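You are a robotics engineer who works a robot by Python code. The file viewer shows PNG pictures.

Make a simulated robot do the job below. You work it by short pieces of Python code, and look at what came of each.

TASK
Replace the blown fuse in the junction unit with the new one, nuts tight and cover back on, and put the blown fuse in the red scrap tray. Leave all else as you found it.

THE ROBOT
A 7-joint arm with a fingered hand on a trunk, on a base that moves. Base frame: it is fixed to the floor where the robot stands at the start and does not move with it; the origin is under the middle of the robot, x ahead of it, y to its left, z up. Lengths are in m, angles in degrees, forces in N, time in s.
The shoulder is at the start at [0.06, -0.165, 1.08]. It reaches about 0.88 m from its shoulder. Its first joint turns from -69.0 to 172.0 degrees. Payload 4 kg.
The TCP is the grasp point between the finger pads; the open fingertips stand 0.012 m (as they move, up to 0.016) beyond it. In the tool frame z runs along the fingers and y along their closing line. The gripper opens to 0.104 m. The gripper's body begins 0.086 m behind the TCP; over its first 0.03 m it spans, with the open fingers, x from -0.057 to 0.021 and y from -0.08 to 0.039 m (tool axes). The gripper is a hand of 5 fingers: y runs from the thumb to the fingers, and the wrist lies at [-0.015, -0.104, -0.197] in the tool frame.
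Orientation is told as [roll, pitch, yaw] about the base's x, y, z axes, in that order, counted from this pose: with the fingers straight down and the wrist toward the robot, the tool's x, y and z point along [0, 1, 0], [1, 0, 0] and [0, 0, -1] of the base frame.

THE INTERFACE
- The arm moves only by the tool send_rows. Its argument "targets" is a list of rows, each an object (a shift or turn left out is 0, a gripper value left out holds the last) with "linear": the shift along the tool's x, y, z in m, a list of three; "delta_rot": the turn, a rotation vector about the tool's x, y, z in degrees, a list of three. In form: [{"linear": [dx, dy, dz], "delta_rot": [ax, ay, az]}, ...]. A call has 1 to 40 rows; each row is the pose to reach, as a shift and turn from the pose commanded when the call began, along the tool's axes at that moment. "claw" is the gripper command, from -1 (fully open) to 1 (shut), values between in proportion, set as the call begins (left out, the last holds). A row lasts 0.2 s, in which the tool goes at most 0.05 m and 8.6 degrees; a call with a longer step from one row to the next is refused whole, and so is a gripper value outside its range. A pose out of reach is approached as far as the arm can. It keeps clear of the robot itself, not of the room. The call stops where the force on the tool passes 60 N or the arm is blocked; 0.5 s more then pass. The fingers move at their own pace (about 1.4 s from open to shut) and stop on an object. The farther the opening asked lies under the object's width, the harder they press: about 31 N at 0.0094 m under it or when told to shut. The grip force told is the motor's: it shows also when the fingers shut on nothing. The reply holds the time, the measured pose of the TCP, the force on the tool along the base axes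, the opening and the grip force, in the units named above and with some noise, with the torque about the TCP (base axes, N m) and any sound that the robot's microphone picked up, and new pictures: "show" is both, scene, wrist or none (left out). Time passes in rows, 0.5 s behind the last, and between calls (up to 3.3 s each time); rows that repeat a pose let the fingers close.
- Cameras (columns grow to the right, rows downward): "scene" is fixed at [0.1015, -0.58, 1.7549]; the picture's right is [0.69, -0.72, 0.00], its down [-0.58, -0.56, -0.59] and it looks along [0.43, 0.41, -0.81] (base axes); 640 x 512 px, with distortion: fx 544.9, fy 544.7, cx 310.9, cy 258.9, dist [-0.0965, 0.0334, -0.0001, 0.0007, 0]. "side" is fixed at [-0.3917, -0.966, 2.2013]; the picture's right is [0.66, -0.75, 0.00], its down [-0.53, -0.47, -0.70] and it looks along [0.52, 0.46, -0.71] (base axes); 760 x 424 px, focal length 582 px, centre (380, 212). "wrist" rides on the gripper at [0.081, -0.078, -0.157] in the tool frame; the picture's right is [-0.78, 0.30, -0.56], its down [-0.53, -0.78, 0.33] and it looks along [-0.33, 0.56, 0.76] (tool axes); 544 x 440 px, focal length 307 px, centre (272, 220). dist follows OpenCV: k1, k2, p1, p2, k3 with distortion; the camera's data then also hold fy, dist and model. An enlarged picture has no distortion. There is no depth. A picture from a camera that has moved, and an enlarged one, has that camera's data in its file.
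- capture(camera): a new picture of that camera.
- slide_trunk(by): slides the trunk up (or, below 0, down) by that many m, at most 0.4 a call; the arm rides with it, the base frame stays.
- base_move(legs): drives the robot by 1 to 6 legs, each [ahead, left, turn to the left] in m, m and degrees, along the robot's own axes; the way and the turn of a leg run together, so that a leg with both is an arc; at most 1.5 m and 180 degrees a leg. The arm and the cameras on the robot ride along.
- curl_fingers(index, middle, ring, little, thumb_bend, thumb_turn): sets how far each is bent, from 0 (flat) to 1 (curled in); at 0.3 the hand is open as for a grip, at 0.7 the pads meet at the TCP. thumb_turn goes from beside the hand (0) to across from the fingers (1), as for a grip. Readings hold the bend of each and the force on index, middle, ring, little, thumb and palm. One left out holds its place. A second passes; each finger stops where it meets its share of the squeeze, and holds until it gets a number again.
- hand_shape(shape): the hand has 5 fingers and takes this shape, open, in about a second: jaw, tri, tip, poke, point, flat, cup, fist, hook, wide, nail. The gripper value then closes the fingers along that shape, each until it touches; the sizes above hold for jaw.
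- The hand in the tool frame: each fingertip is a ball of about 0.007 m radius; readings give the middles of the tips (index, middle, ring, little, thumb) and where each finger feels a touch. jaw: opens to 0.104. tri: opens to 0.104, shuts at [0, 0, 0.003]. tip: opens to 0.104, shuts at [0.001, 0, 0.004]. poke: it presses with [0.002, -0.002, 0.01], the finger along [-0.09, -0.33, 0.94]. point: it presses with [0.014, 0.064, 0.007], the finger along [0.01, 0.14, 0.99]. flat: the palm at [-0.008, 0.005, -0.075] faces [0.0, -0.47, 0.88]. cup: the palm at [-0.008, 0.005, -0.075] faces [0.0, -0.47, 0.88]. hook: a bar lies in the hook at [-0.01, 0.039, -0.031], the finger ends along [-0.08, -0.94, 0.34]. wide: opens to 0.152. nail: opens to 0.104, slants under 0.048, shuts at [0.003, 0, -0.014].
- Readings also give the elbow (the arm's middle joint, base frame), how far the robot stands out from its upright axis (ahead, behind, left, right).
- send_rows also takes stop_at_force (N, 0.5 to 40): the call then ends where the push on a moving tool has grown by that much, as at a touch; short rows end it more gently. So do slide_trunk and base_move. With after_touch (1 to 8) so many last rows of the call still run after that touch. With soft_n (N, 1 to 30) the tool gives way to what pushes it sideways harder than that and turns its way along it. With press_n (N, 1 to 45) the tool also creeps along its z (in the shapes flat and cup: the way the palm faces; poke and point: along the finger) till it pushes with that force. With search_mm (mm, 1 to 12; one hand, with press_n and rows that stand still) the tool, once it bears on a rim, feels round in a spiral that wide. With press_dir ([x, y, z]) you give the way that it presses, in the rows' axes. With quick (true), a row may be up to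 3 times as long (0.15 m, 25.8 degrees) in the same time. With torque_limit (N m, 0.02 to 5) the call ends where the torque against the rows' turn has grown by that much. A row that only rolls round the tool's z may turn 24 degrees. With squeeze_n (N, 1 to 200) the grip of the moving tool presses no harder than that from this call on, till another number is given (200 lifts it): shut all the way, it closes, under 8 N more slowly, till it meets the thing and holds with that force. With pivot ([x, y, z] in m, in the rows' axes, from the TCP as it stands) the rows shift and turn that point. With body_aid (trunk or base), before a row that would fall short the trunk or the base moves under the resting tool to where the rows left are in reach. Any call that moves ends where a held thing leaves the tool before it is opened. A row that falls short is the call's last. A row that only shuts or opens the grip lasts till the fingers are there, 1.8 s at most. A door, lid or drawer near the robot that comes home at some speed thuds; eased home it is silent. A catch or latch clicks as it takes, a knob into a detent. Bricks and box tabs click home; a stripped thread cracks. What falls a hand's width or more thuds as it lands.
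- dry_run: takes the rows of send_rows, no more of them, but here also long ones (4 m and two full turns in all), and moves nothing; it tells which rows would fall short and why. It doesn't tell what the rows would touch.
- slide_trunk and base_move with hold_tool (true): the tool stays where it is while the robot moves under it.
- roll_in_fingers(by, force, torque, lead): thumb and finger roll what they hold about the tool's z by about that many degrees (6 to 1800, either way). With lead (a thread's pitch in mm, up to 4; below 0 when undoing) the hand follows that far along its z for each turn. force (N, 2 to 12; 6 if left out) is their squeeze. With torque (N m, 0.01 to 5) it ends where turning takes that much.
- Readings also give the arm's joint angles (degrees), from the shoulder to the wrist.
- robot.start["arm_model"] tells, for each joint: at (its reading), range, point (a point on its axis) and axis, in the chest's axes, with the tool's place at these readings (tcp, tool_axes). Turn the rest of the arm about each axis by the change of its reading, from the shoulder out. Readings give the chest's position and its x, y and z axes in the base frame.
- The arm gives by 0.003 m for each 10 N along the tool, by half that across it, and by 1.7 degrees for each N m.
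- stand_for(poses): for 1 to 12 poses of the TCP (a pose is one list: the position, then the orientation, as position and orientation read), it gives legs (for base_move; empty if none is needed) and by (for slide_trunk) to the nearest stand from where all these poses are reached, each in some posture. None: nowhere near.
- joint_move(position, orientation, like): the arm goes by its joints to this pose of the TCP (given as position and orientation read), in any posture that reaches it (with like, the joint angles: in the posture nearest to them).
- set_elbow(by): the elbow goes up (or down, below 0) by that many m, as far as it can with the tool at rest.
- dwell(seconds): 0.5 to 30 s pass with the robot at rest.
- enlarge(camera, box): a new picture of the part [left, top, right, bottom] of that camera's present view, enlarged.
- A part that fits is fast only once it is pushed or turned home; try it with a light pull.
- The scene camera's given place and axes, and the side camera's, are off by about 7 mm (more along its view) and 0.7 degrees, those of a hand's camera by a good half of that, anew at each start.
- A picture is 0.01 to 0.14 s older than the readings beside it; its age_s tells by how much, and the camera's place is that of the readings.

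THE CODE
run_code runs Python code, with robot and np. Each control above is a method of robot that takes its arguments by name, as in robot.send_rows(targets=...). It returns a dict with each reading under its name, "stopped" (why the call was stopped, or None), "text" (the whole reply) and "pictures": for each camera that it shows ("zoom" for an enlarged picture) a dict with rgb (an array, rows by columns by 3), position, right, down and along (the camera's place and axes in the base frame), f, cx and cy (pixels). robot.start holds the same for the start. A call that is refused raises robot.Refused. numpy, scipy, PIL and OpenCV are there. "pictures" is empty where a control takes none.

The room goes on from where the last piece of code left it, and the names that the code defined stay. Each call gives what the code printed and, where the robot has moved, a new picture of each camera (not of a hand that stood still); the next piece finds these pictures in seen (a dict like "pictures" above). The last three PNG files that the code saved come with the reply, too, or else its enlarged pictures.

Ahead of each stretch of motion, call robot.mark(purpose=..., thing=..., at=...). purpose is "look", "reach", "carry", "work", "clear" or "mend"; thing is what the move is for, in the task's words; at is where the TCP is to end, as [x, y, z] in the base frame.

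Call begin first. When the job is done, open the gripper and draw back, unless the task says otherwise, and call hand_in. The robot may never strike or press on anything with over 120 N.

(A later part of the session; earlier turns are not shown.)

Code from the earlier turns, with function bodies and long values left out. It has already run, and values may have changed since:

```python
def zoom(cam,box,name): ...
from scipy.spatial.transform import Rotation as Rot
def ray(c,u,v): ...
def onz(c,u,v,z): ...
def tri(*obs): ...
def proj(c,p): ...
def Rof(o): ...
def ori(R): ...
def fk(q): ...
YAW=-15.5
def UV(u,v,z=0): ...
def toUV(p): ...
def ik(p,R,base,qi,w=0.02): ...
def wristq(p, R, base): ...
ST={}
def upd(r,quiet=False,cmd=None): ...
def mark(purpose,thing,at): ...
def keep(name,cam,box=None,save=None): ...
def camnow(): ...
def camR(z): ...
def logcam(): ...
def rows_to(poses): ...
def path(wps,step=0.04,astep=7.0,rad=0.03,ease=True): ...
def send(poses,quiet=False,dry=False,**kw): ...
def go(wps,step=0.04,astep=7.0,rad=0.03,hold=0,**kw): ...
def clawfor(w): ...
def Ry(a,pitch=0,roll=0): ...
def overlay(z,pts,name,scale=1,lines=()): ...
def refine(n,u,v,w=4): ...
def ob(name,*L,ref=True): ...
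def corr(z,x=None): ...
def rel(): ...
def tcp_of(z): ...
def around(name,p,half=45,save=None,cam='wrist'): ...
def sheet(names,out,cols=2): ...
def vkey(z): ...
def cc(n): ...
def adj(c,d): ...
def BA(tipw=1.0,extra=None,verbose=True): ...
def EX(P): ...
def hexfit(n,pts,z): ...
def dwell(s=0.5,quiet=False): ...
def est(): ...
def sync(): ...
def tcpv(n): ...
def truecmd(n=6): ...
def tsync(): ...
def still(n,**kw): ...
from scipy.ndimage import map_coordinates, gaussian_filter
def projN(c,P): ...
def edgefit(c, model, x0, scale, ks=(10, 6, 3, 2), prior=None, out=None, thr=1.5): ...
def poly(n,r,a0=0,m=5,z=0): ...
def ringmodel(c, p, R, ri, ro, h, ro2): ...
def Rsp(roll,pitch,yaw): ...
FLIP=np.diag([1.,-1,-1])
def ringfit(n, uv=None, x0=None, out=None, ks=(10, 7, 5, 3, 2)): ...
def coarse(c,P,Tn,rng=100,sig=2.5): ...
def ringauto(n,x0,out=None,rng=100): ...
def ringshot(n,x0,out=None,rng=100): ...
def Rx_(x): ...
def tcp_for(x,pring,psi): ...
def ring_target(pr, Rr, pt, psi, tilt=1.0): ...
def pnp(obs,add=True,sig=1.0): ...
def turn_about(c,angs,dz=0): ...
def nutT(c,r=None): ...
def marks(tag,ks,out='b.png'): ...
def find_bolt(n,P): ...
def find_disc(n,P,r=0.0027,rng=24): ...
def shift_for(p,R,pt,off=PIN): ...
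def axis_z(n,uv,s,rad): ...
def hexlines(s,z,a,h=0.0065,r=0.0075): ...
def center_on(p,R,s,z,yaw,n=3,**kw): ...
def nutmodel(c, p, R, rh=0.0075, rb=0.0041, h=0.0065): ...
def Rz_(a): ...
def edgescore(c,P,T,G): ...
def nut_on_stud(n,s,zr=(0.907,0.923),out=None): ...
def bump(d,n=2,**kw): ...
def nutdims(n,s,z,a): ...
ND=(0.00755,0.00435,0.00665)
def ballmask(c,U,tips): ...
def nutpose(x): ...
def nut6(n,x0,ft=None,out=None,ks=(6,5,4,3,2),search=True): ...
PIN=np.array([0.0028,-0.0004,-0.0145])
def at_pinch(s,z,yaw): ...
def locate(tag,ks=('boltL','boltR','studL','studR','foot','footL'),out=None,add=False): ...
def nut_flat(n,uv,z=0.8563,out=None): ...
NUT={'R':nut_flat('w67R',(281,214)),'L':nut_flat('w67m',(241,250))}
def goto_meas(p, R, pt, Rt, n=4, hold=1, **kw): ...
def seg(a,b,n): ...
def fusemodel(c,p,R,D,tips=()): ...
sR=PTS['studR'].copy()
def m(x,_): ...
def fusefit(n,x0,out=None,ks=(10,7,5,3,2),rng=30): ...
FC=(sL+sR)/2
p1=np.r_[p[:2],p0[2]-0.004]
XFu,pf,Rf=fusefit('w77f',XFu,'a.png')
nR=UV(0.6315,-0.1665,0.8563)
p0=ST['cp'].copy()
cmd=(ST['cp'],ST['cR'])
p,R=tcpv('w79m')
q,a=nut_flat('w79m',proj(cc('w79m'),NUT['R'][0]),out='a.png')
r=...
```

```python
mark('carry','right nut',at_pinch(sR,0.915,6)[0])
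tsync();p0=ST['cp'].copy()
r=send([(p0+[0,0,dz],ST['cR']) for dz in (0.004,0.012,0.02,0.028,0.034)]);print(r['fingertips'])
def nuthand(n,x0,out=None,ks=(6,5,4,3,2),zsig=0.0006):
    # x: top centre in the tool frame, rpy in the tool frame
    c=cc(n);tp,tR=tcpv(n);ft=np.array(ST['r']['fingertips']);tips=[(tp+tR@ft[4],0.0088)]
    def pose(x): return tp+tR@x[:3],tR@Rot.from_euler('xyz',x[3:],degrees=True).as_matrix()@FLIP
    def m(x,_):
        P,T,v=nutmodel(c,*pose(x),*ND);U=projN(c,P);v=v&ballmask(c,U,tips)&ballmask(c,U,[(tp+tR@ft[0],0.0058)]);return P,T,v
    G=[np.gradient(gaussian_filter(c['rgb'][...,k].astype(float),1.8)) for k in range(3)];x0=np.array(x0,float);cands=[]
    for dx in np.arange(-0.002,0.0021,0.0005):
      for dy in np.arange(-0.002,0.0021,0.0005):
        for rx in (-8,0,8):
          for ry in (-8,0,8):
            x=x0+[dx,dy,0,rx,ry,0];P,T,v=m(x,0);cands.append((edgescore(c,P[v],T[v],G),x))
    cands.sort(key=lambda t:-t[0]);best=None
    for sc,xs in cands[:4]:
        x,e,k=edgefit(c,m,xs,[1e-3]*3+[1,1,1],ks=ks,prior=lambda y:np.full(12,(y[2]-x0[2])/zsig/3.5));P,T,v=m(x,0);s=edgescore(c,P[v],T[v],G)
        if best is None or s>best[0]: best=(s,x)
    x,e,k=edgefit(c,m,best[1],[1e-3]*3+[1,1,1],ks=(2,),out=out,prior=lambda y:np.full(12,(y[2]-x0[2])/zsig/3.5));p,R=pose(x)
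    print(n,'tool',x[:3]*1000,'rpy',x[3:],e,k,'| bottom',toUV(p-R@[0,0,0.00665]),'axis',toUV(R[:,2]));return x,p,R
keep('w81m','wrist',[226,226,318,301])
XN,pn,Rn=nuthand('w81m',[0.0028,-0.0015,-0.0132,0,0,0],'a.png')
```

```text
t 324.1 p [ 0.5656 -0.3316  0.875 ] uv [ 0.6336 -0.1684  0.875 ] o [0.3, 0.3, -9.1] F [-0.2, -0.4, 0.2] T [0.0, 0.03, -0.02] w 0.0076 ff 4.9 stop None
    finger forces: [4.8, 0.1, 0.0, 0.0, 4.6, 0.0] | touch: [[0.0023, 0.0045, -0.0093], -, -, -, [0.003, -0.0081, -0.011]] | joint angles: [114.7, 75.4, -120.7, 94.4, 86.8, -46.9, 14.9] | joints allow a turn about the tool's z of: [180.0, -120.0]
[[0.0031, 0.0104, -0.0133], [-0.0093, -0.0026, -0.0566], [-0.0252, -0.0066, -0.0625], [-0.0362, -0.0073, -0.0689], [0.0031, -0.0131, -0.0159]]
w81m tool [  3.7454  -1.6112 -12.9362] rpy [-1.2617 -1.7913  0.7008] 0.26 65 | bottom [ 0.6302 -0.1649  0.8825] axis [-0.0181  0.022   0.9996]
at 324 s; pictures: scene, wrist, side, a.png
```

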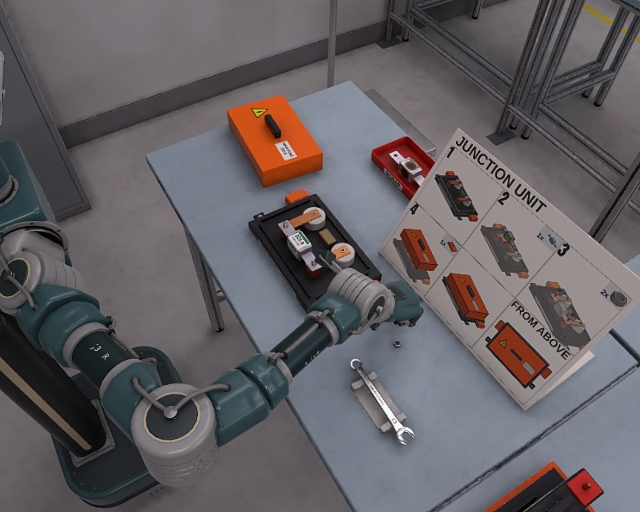

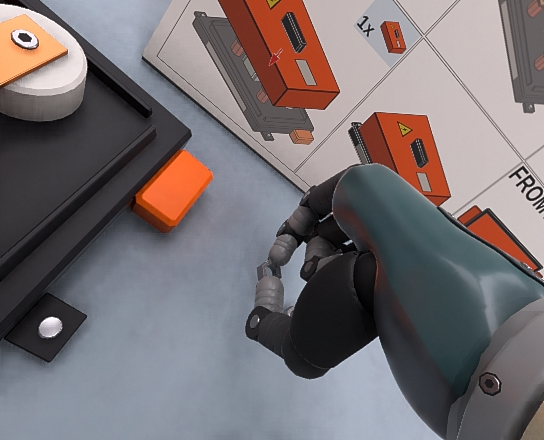

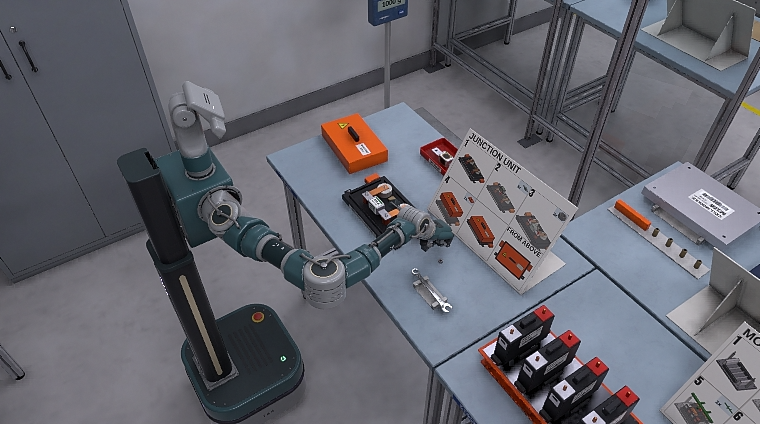

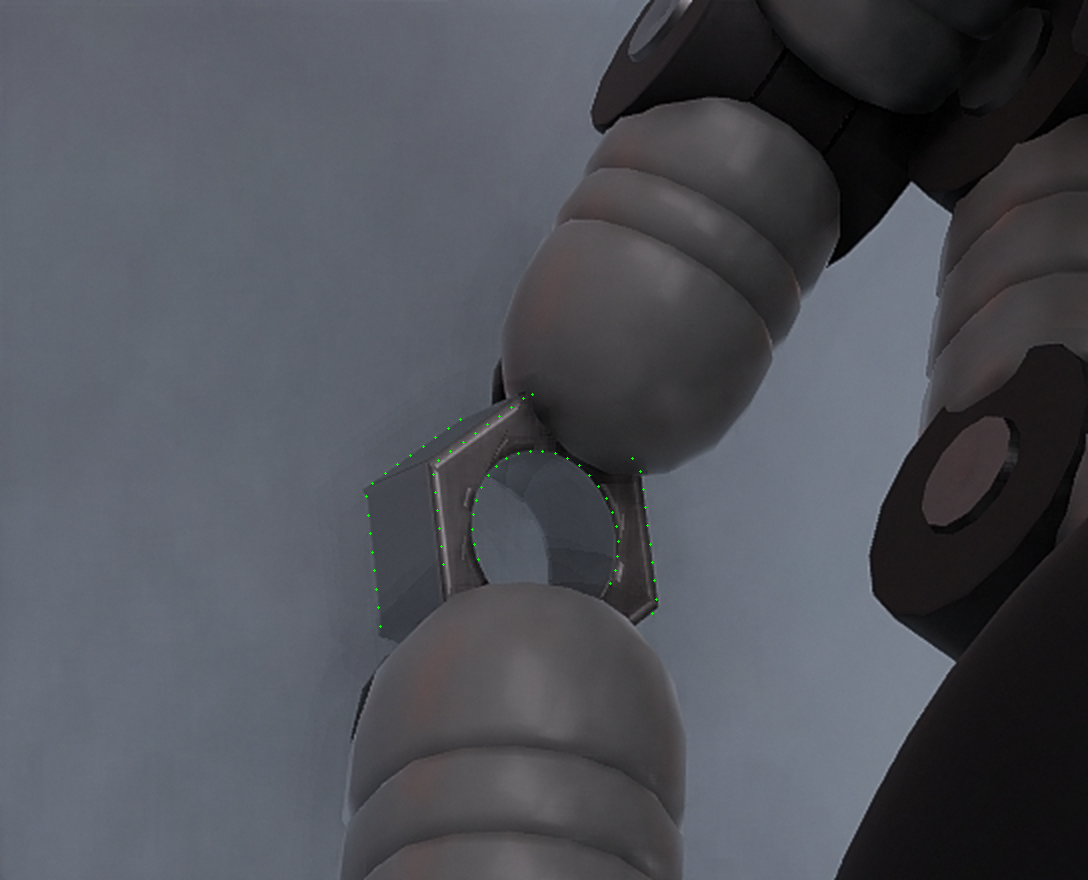

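```python
def tcp_nut(x,s,ztop,yaw):
    Rn=Rot.from_euler('z',YAW+yaw+90,degrees=True).as_matrix();R=Rn@Rx_(x).T
    return np.r_[s[:2],ztop]-R@x[:3],R
pt,Rt=tcp_nut(XN,sR,0.9255,10)
r=go([(ST['cp']+UV(-0.005,0.02,0.045),ST['cR']),(pt+[0,0,0.016],Rt),(pt,Rt)],step=0.03,rad=0.015,hold=2)
p,R=locate('w82',('boltL','studL','boltR'))
keep('w82m','wrist',[226,226,318,301])
XN,pn,Rn=nuthand('w82m',XN,'a.png')
overlay(cc('w82m'),[sR],'b.png',2,lines=[list(poly(24,0.004,m=1)[0]+np.r_[sR[:2],z]) for z in (0.9125,0.903)])
```

```text
t 326.4 p [ 0.553  -0.1605  0.9105] uv [ 0.5758 -0.0069  0.9105] o [1.5, 2.3, -5.1] F [0.2, 0.5, -0.5] T [0.01, -0.03, -0.05] w 0.0075 ff 5.0 stop None
    mean force: [-0.02, 0.06, -0.23] | finger forces: [5.0, 0.0, 0.1, 0.1, 4.8, 0.0] | touch: [[0.002, 0.0043, -0.0103], -, -, -, [0.0021, -0.0073, -0.011]] | joint angles: [120.0, 69.5, -119.1, 118.0, 76.6, -56.7, 43.5] | joints allow a turn about the tool's z of: [140.0, -190.0]
found ['boltL', 'studL']
pnp [-0.3874  0.1004 -0.3062] [0.0093 0.0072 0.0813] res [-0.5 -0.6  0.3  0.6]
tcp [ 0.5744 -0.0068  0.9112] [ 1.619   2.3829 -5.078 ] pinch [ 0.5742 -0.0044  0.9258]
w82m tool [  4.0438  -2.0591 -13.4777] rpy [ 1.0408 -2.1384 -0.5202] 0.4 64 | bottom [ 0.5719 -0.0036  0.9182] axis [0.0567 0.0198 0.9982]
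at 326 s; pictures: scene, wrist, side, a.png, b.png
```

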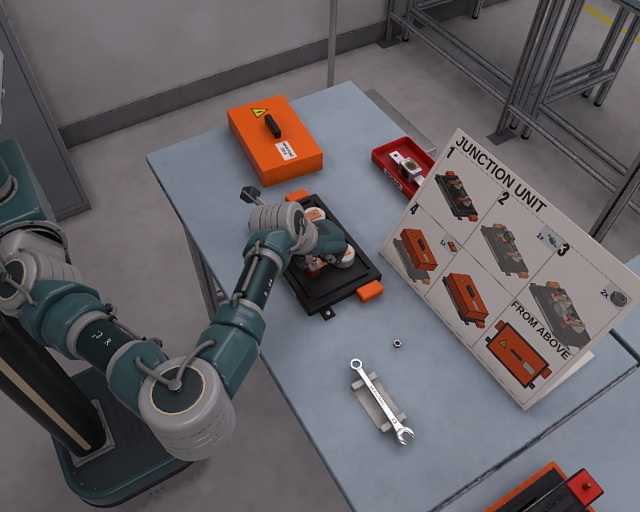

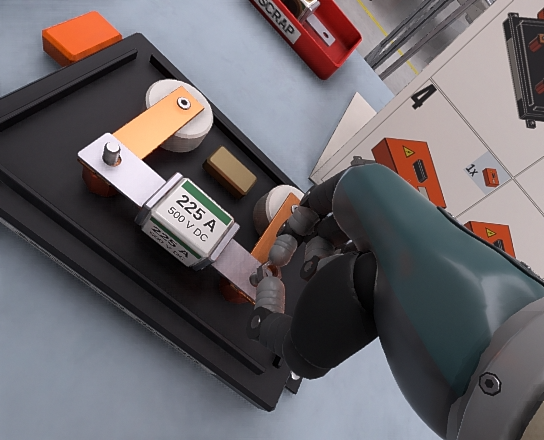

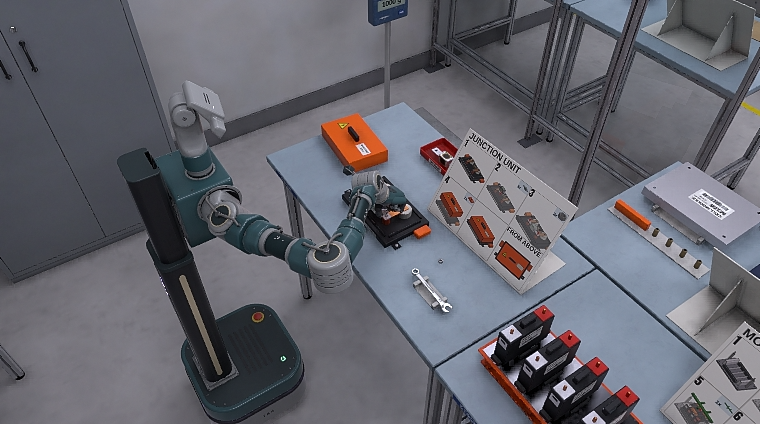

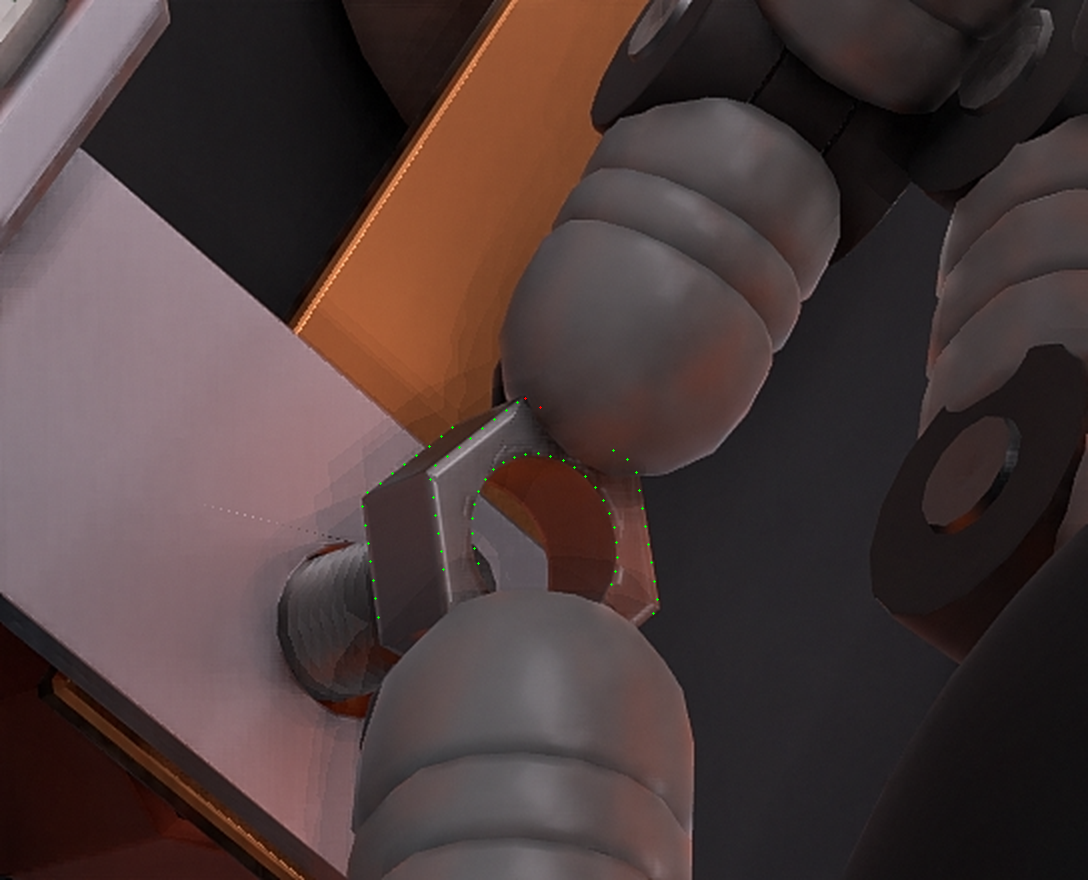

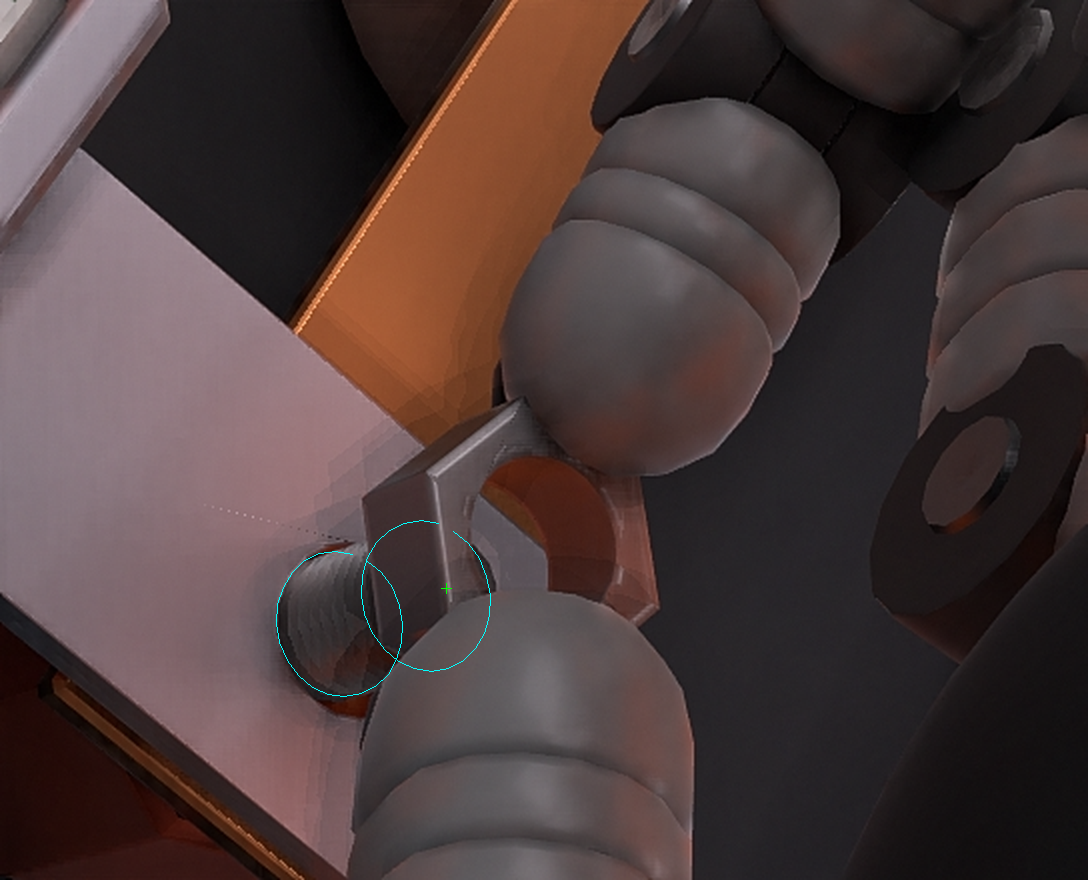

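```python
def nut_down(pn,Rn,s,zb=0.9060,n=7,tilt=0.8,**kw):
    pb=pn-Rn@[0,0,0.00665];ax=Rn[:,2];D=Rot.from_rotvec(np.cross(ax,[0,0,1])*tilt).as_matrix()
    tp=np.r_[s[:2],zb]+D@(ST['cp']-pb);tR=D@ST['cR'];p1=np.r_[tp[:2],tp[2]+pb[2]-zb-0.001]
    return send([(p1,tR)]+[(p1+(tp-p1)*t,tR) for t in np.arange(1,n+1)/n],**kw)
tsync();r=nut_down(pn,Rn,sR,stop_at_force=2.5);print(r['fingertips'])
p,R=locate('w83',('boltL','studL'))
keep('w83m','wrist',[226,226,318,301])
XN,pn,Rn=nuthand('w83m',XN,'a.png')
```

```text
t 328.6 p [ 0.5522 -0.1609  0.9031] uv [ 0.5751 -0.0075  0.9031] o [1.9, -0.4, -5.1] F [-0.6, 1.4, 0.8] T [0.03, 0.04, 0.02] w 0.0077 ff 5.3 stop stopped in row 8: the force on the tool changed by as much as was asked; the commanded pose now lies on the row's line, as far along as the tool got
    finger forces: [4.8, 0.0, 0.0, 0.1, 5.1, 0.0] | touch: [[0.0014, 0.0054, -0.0103], -, -, -, [0.0006, -0.0076, -0.0097]] | joint angles: [118.5, 71.5, -119.2, 119.9, 72.0, -53.9, 45.4] | joints allow a turn about the tool's z of: [150.0, -200.0] | stopped in row 8: the force on the tool changed by as much as was asked; the commanded pose now lies on the row's line, as far along as the tool got
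[[0.0029, 0.01, -0.0147], [-0.0093, -0.0026, -0.0566], [-0.0246, -0.0051, -0.0638], [-0.0373, -0.007, -0.0688], [0.002, -0.0144, -0.015]]
found ['boltL', 'studL']
pnp [-0.2375 -0.7167 -0.1892] [-0.0243 -0.0035  0.0193] res [-0.2 -0.4  0.2  0.4]
tcp [ 0.5743 -0.0075  0.9024] [ 1.9414 -0.512  -5.056 ] pinch [ 0.5734 -0.0053  0.917 ]
w83m tool [  4.9705  -2.5533 -12.8335] rpy [ 1.3934 -2.6579  2.9518] 0.44 78 | bottom [ 0.5708 -0.0036  0.9087] axis [0.0154 0.0142 0.9998]
at 329 s; pictures: scene, wrist, side, a.png
```

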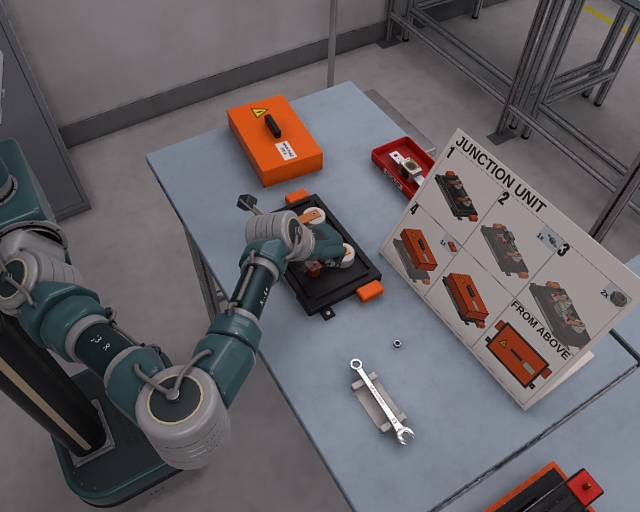

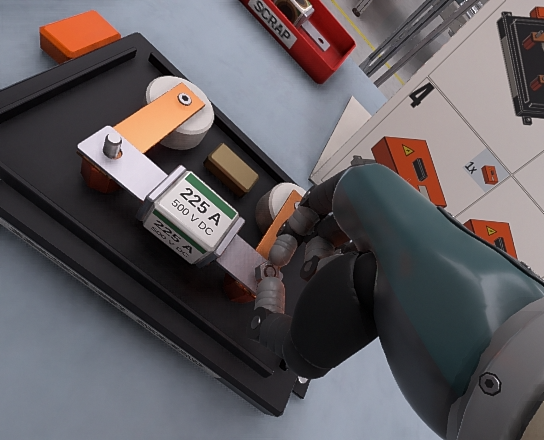

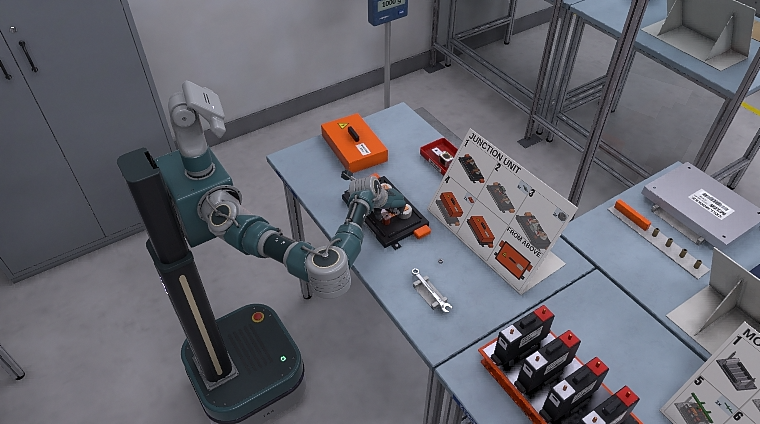

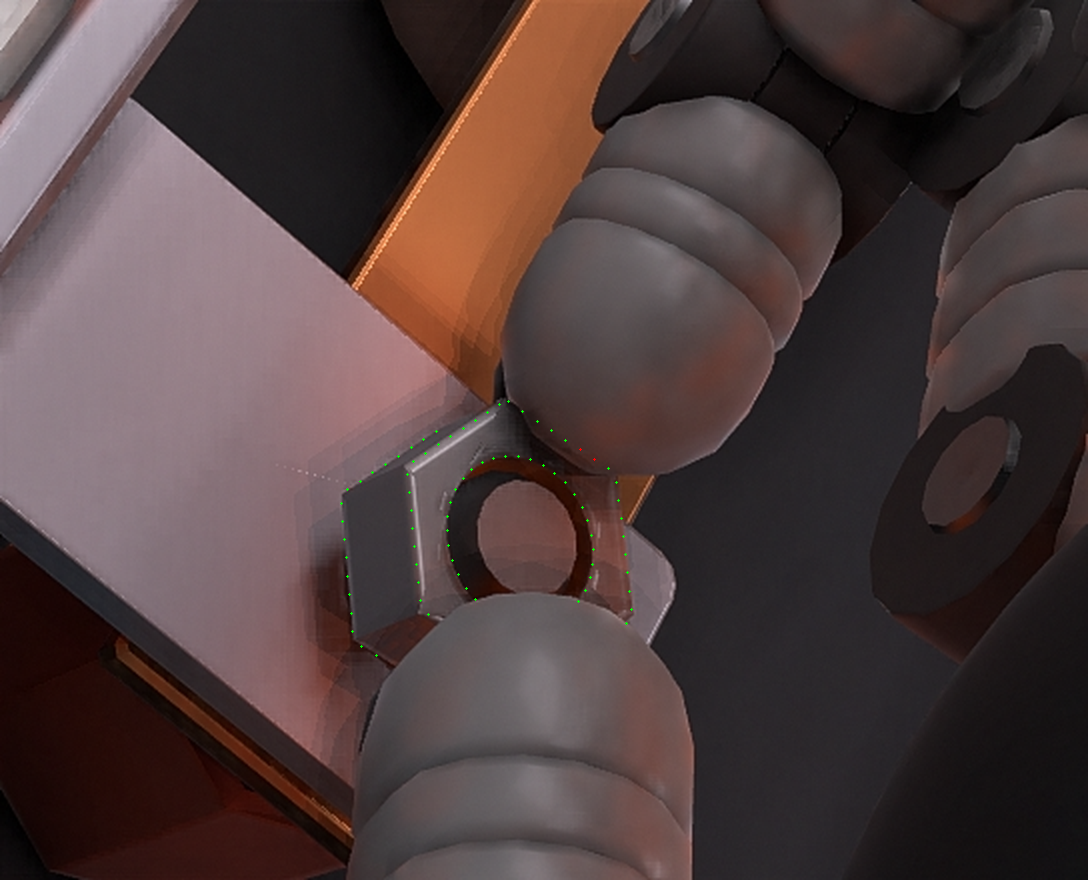

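```python
def center_on(p,R,s,z,yaw,n=3,pitch=-1.5,**kw):
    Rt=Ry(yaw,pitch);return goto_meas(p,R,np.r_[s[:2],z]-Rt@PIN,Rt,n=n,**kw)
mark('work','right nut',at_pinch(sR,0.911,10)[0])
tsync();r=still(1,claw=clawfor(0.019),quiet=True)
r=center_on(p,R,sR,0.9112,10,n=2)
p,R=locate('w84',('boltL','studL'))
keep('w84m','wrist',[226,220,336,309]);x=nut_on_stud('w84m',sR)
r=upd(robot.roll_in_fingers(by=600,force=6));print(r['fingertips']);logcam()
keep('w85m','wrist',[226,220,336,309])
p,R=locate('w85',('boltL','studL'))
x=nut_on_stud('w85m',sR,out='a.png')
```

```text
t 331.2 p [ 0.5501 -0.16    0.8959] uv [ 0.5729 -0.0072  0.8959] o [0.0, -1.5, -5.7] F [-0.2, -0.5, -0.1] T [0.02, 0.0, -0.03] w 0.019 ff 0.0 stop None
    finger forces: [0.0, 0.1, 0.0, 0.0, 0.0, 0.1] | joint angles: [117.6, 71.3, -119.6, 121.6, 67.3, -54.3, 48.8] | joints allow a turn about the tool's z of: [130.0, -200.0]
found ['boltL', 'studL']
pnp [ 0.119  -0.3794 -0.4014] [-0.0069  0.0149  0.025 ] res [-0.5 -0.1  0.4  0.1]
tcp [ 0.5728 -0.0067  0.8962] [ 0.0614 -1.4782 -5.4915] pinch [ 0.5715 -0.0041  0.9107]
w84m nut top 0.9139 angle 37.3 0.6 89
t 357.6 p [ 0.55   -0.1604  0.8962] uv [ 0.5729 -0.0076  0.8962] o [0.0, -1.5, -5.7] F [0.5, 0.3, -0.2] T [0.01, 0.03, 0.01] w 0.0175 ff 0.0 stop None
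    mean force: [0.92, -0.38, 0.02] | finger forces: [0.0, 0.0, 0.1, 0.0, 0.0, 0.0] | joint angles: [117.7, 71.4, -119.6, 121.6, 67.4, -54.4, 48.7] | fingers rolled: 510.0 | strokes: 12
[[0.0028, 0.0159, -0.0138], [-0.0082, -0.0031, -0.0497], [-0.0249, -0.0066, -0.0572], [-0.0377, -0.0075, -0.0642], [0.0034, -0.0162, -0.0156]]
found ['boltL', 'studL']
pnp [ 0.1151 -0.2922 -0.4507] [-0.0037  0.0185  0.0276] res [-0.6 -0.1  0.4  0.1]
tcp [ 0.5728 -0.0071  0.8965] [ 0.0677 -1.48   -5.4775] pinch [ 0.5716 -0.0045  0.911 ]
w85m nut top 0.9118 angle 44.9 0.49 86
at 358 s; pictures: scene, wrist, side, a.png
```

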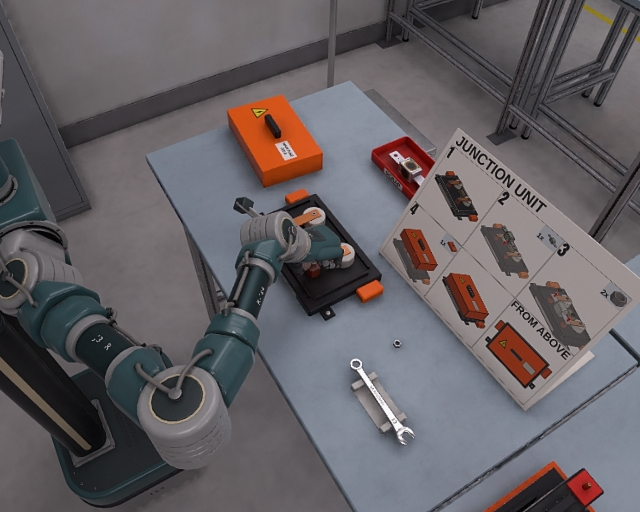

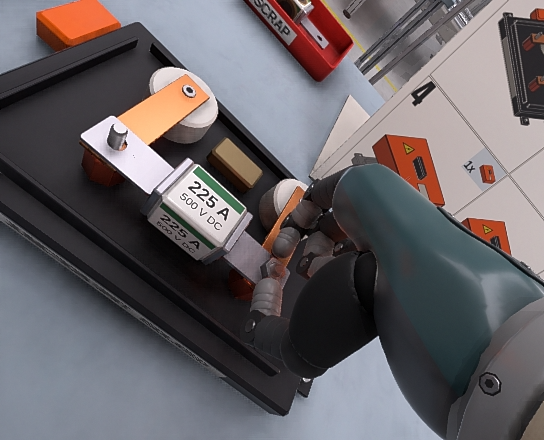

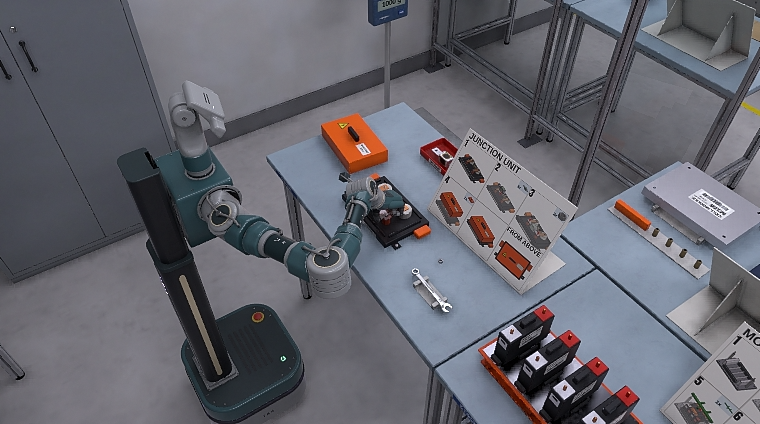

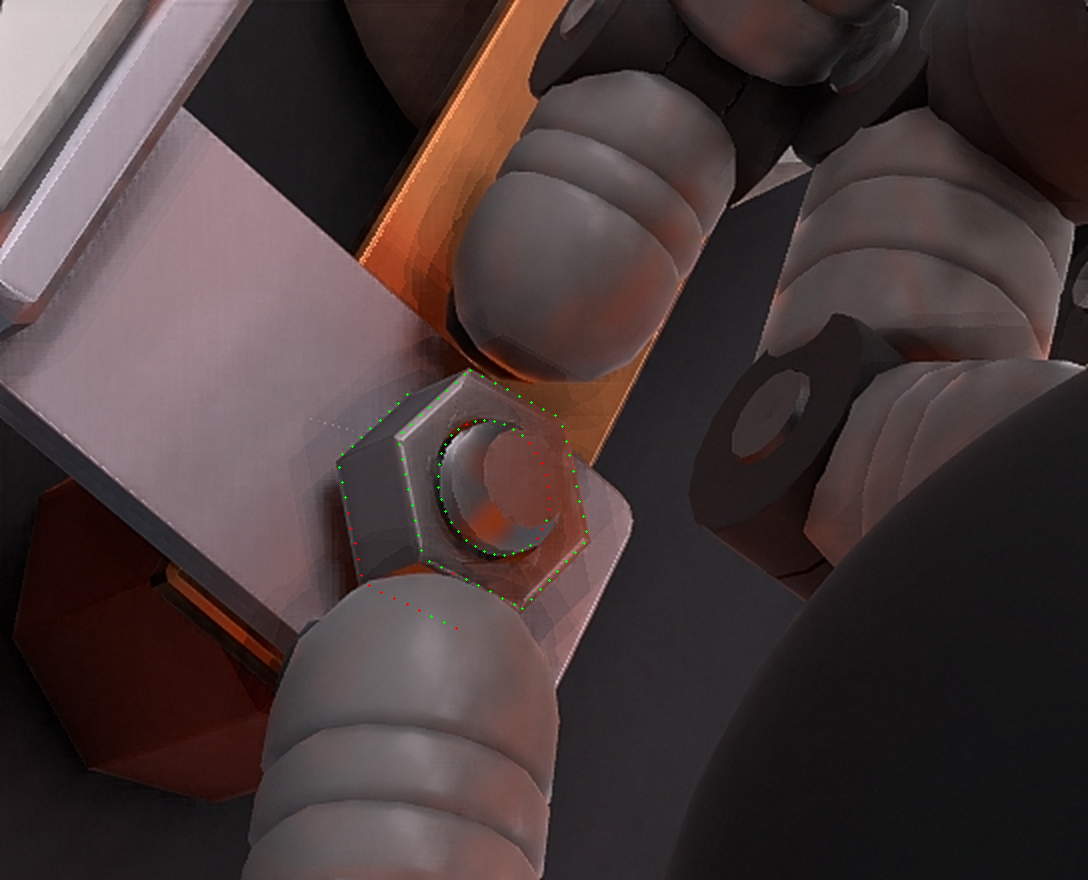

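```python
import inspect
cmd=(ST['cp'],ST['cR'])
r=robot.roll_in_fingers(by=600,force=6)
upd(r,cmd=cmd)
print(r['text'])
keep('rr2','wrist',[226,220,336,309])
print(nut_on_stud('rr2',sR,out='rr2_fit.png'))
```

```text
t 383.9 p [ 0.55   -0.1604  0.8962] uv [ 0.5729 -0.0076  0.8962] o [0.0, -1.5, -5.7] F [1.1, 0.1, 0.3] T [-0.03, -0.02, 0.03] w 0.0161 ff 0.0 stop None
    mean force: [1.05, -0.27, 0.32] | finger forces: [0.0, 0.0, 0.0, 0.0, 0.0, 0.0] | joint angles: [117.7, 71.4, -119.6, 121.6, 67.4, -54.4, 48.7] | fingers rolled: 513.0 | strokes: 12
clock: 383.9
position: [0.55, -0.1604, 0.8962]
orientation: [0.0, -1.5, -5.7]
wrist_force: [1.1, 0.1, 0.3]
mean force: [1.05, -0.27, 0.32]
torque: [-0.03, -0.02, 0.03]
gripper_width: 0.0161
finger_force: 0.0
shape: nail
bend: [0.72, 0.94, 0.96, 0.97, 0.5, 1.0]
finger forces: [0.0, 0.0, 0.0, 0.0, 0.0, 0.0]
fingertips: [[0.0036, 0.0164, -0.0138], [-0.0082, -0.0022, -0.0494], [-0.0249, -0.0066, -0.0572], [-0.0355, -0.0071, -0.0634], [0.0034, -0.0161, -0.0159]]
joint angles: [117.7, 71.4, -119.6, 121.6, 67.4, -54.4, 48.7]
elbow: [0.1611, -0.3134, 1.1293]
trunk travel left (down, up): [-0.576, 0.334]
robot x, y, heading: [0.1218, 0.1979, -15.1]
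stands out: [0.568, 0.24, 0.24, 0.559]
chest position: [0.1187, 0.193, 1.0806]
chest axes: [[0.9649, -0.2627, -0.0019], [0.2627, 0.9649, 0.0034], [0.0009, -0.0037, 1.0]]
fingers rolled: 513.0
strokes: 12
rr2 nut top 0.9093 angle 41.5 0.64 84
[ 0.9093 41.4966]
at 384 s; pictures: scene, wrist, side, rr2_fit.png
```

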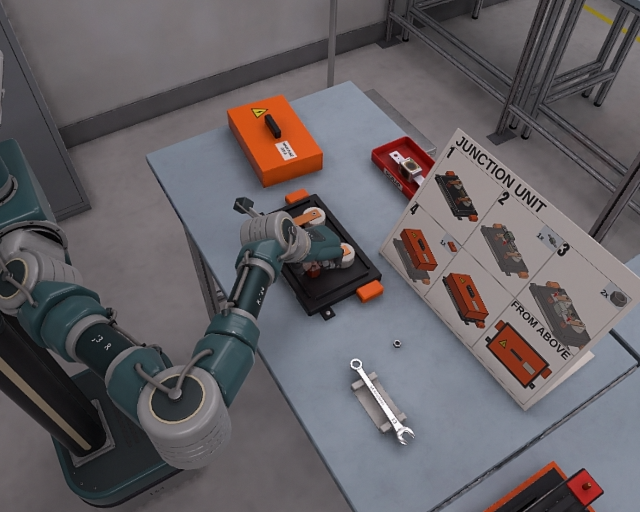

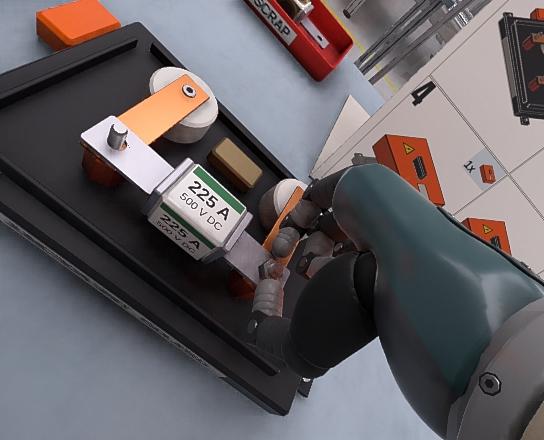

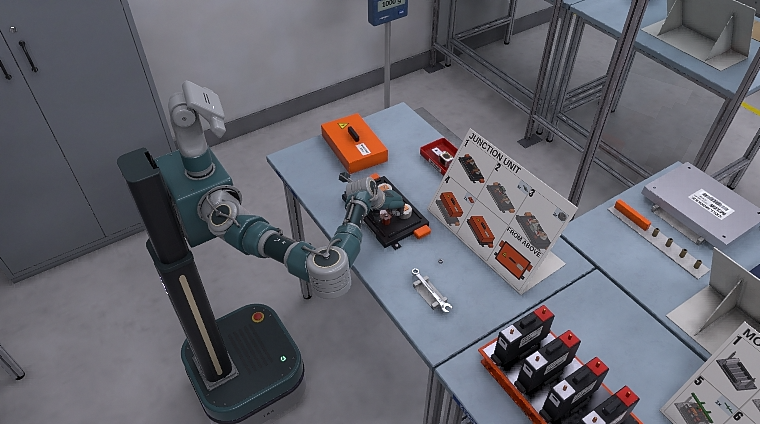

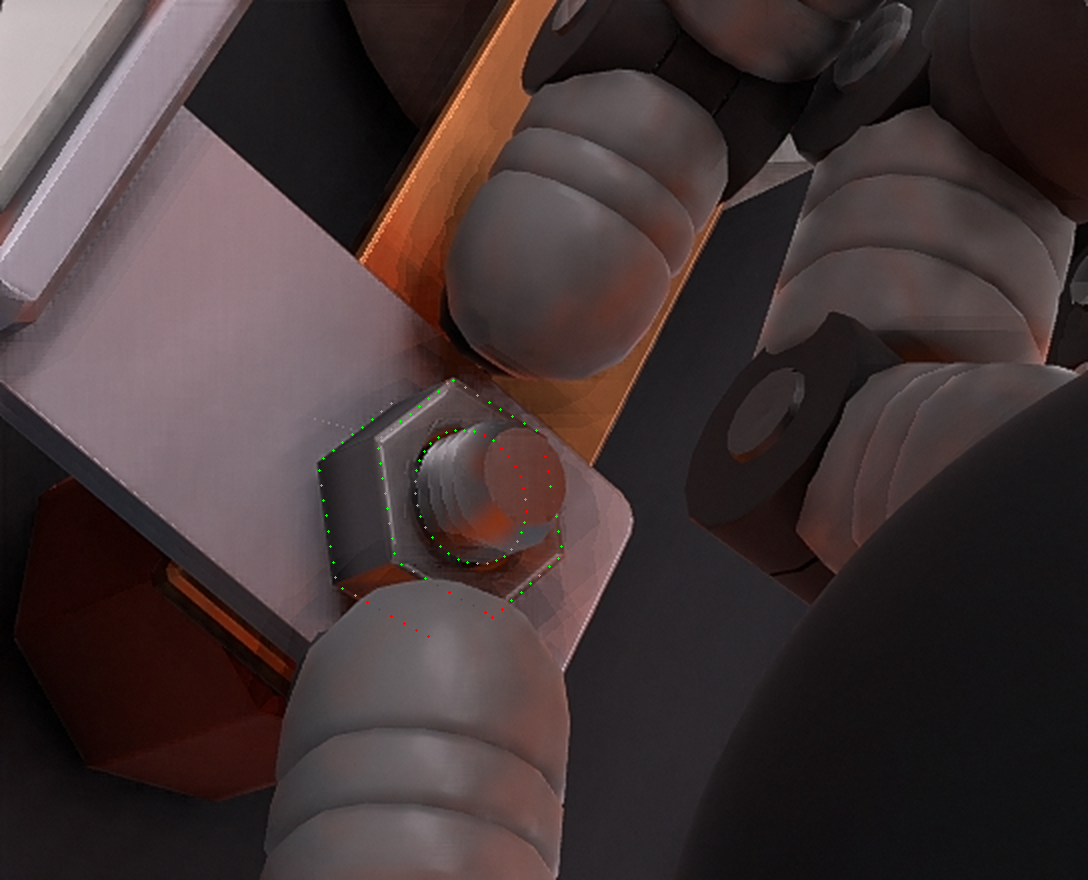

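```python
cmd=(ST['cp'],ST['cR'])
r=robot.roll_in_fingers(by=240,force=6)
upd(r,cmd=cmd)
print({k:v for k,v in r.items() if k in('stopped','fingers_rolled','strokes')})
print(r['text'][-200:])
keep('rr3','wrist',[226,220,336,309])
print(nut_on_stud('rr3',sR,out='rr3_fit.png'))
```

```text
t 391.2 p [ 0.55   -0.1603  0.8962] uv [ 0.5728 -0.0075  0.8962] o [0.0, -1.5, -5.7] F [0.2, -0.3, 0.2] T [0.01, 0.02, 0.04] w 0.0172 ff 0.0 stop it turns too hard, or the strokes slip, at about 0.10 N m
    mean force: [0.85, -0.5, 0.66] | finger forces: [0.1, 0.0, 0.1, 0.0, 0.1, 0.1] | joint angles: [117.7, 71.4, -119.6, 121.6, 67.4, -54.4, 48.7] | fingers rolled: 73.0 | strokes: 2 | stopped: it turns too hard, or the strokes slip, at about 0.10 N m
{'stopped': 'it turns too hard, or the strokes slip, at about 0.10 N m', 'strokes': 2}
3, 1.0806]
chest axes: [[0.9649, -0.2625, -0.0019], [0.2626, 0.9649, 0.0034], [0.0009, -0.0037, 1.0]]
fingers rolled: 73.0
strokes: 2
stopped: it turns too hard, or the strokes slip, at about 0.10 N m
rr3 nut top 0.9091 angle 7.5 0.55 77
[0.9091 7.5059]
at 391 s; pictures: scene, wrist, side, rr3_fit.png
```

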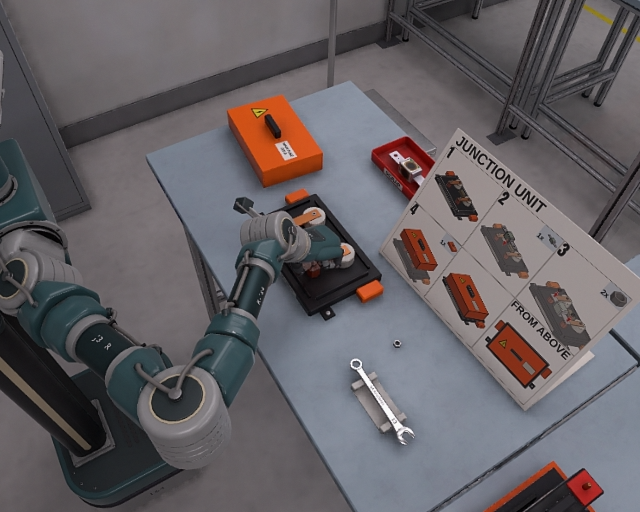

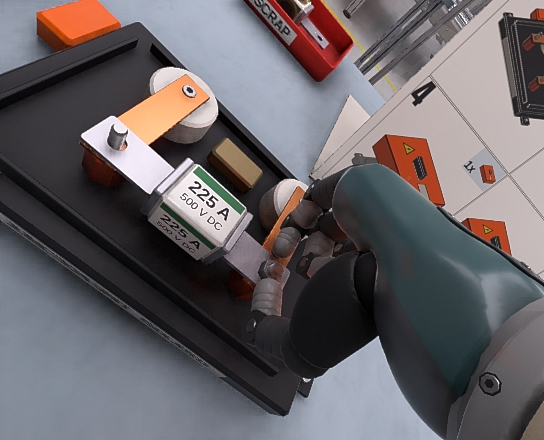

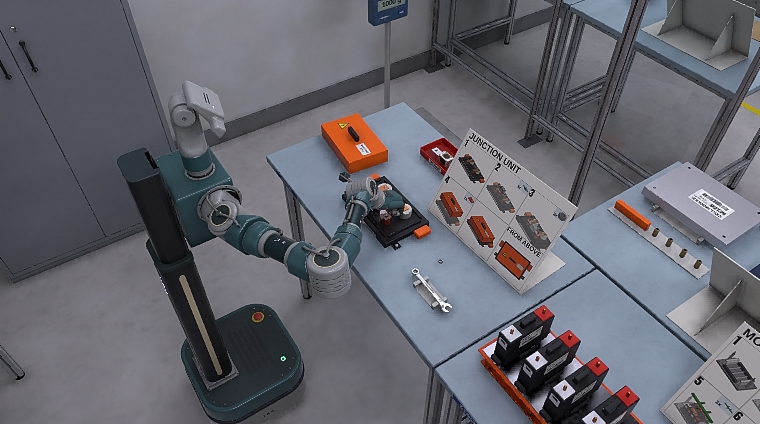

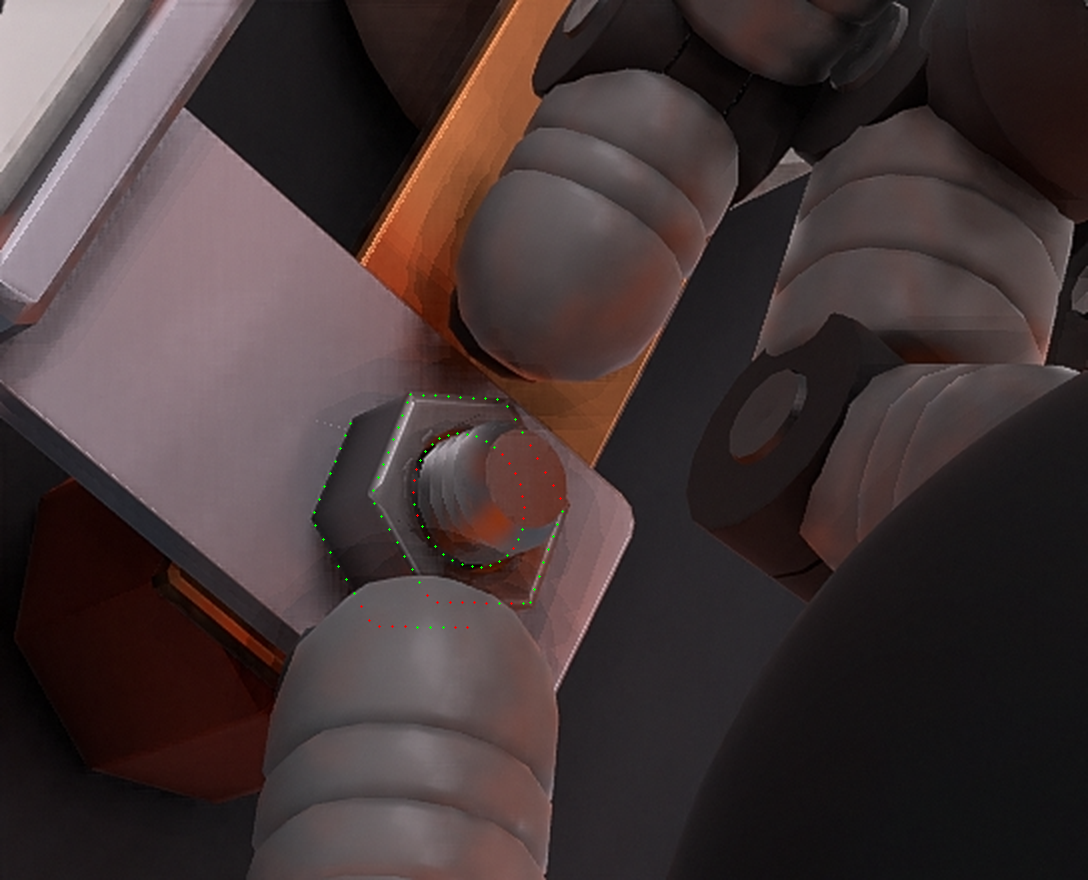

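```python
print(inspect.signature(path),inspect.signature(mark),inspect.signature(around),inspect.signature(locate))
tsync()
nL=UV(0.633,-0.211,0.8563)
ph,Rh=at_pinch(nL,0.874,0)
mark('reach','left nut',ph)
p0=ST['cp'].copy()
wps=[(p0+[0,0,0.04],ST['cR']),(np.r_[ph[:2],0.925]+ (p0-ph)*[0.25,0.25,0],Rh),(ph,Rh)]
go(wps,hold=2,claw=clawfor(0.024))
c=around('nl1',nL,30)
print(c if not isinstance(c,dict) else '')
```

```text
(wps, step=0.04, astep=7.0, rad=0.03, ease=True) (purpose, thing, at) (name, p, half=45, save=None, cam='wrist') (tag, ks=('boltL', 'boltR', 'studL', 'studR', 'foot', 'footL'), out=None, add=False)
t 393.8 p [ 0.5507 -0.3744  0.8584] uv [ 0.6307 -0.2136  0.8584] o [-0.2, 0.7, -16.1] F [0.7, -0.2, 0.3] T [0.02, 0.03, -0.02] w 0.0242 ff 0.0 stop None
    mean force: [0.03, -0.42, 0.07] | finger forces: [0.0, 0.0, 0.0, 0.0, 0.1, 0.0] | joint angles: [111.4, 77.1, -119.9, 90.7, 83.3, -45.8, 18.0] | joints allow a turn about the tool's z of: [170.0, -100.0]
at 394 s; pictures: scene, wrist, side, 992_zoom.png
```

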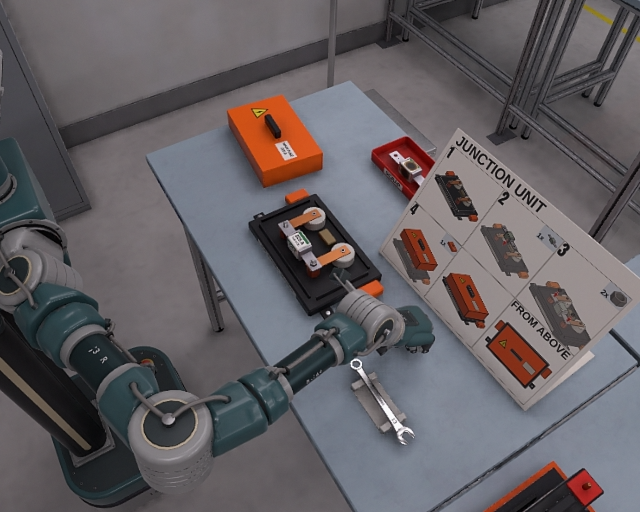

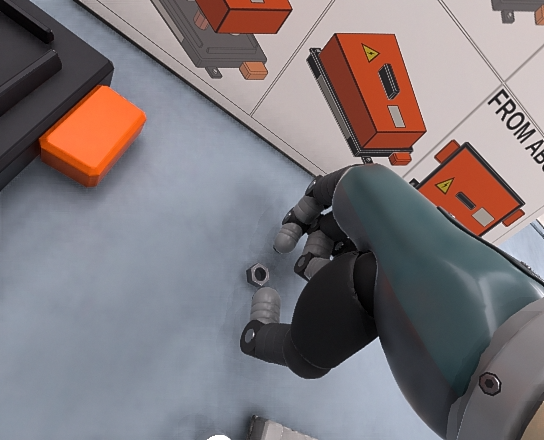

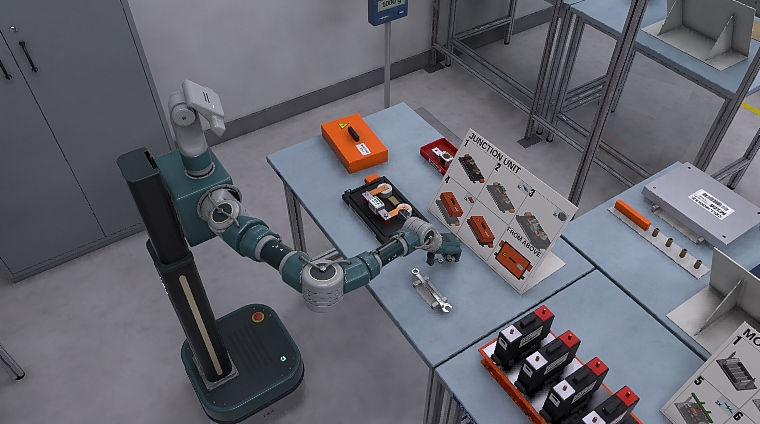

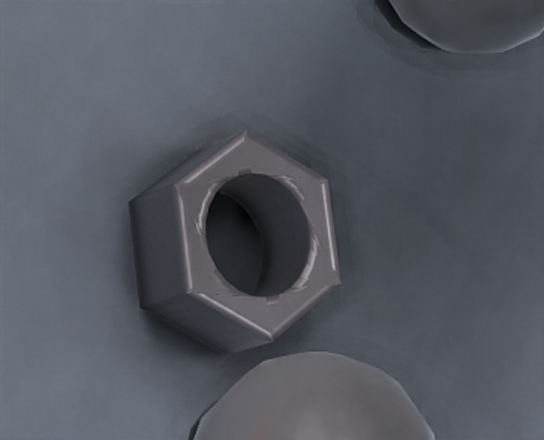

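```python
pn,an=nut_flat('nl1',(262,235),out='nl1_fit.png')
p,R=tcpv('nl1');print(toUV(p),ori(R),toUV(p+R@PIN), toUV(ST['cp']), ST['r']['fingertips'])
```

```text
nl1 [ 0.6318 -0.2106  0.8563] angle 31.0 0.51 102
[ 0.6313 -0.2137  0.8586] [ -0.2697   0.6227 -16.138 ] [ 0.6311 -0.2108  0.8731] [ 0.6334 -0.2138  0.8595] [[0.0029, 0.0195, -0.0137], [-0.0077, -0.0031, -0.0465], [-0.0252, -0.0074, -0.0552], [-0.0366, -0.0079, -0.063], [0.0018, -0.0199, -0.0155]]
at 394 s; pictures: nl1_fit.png
```

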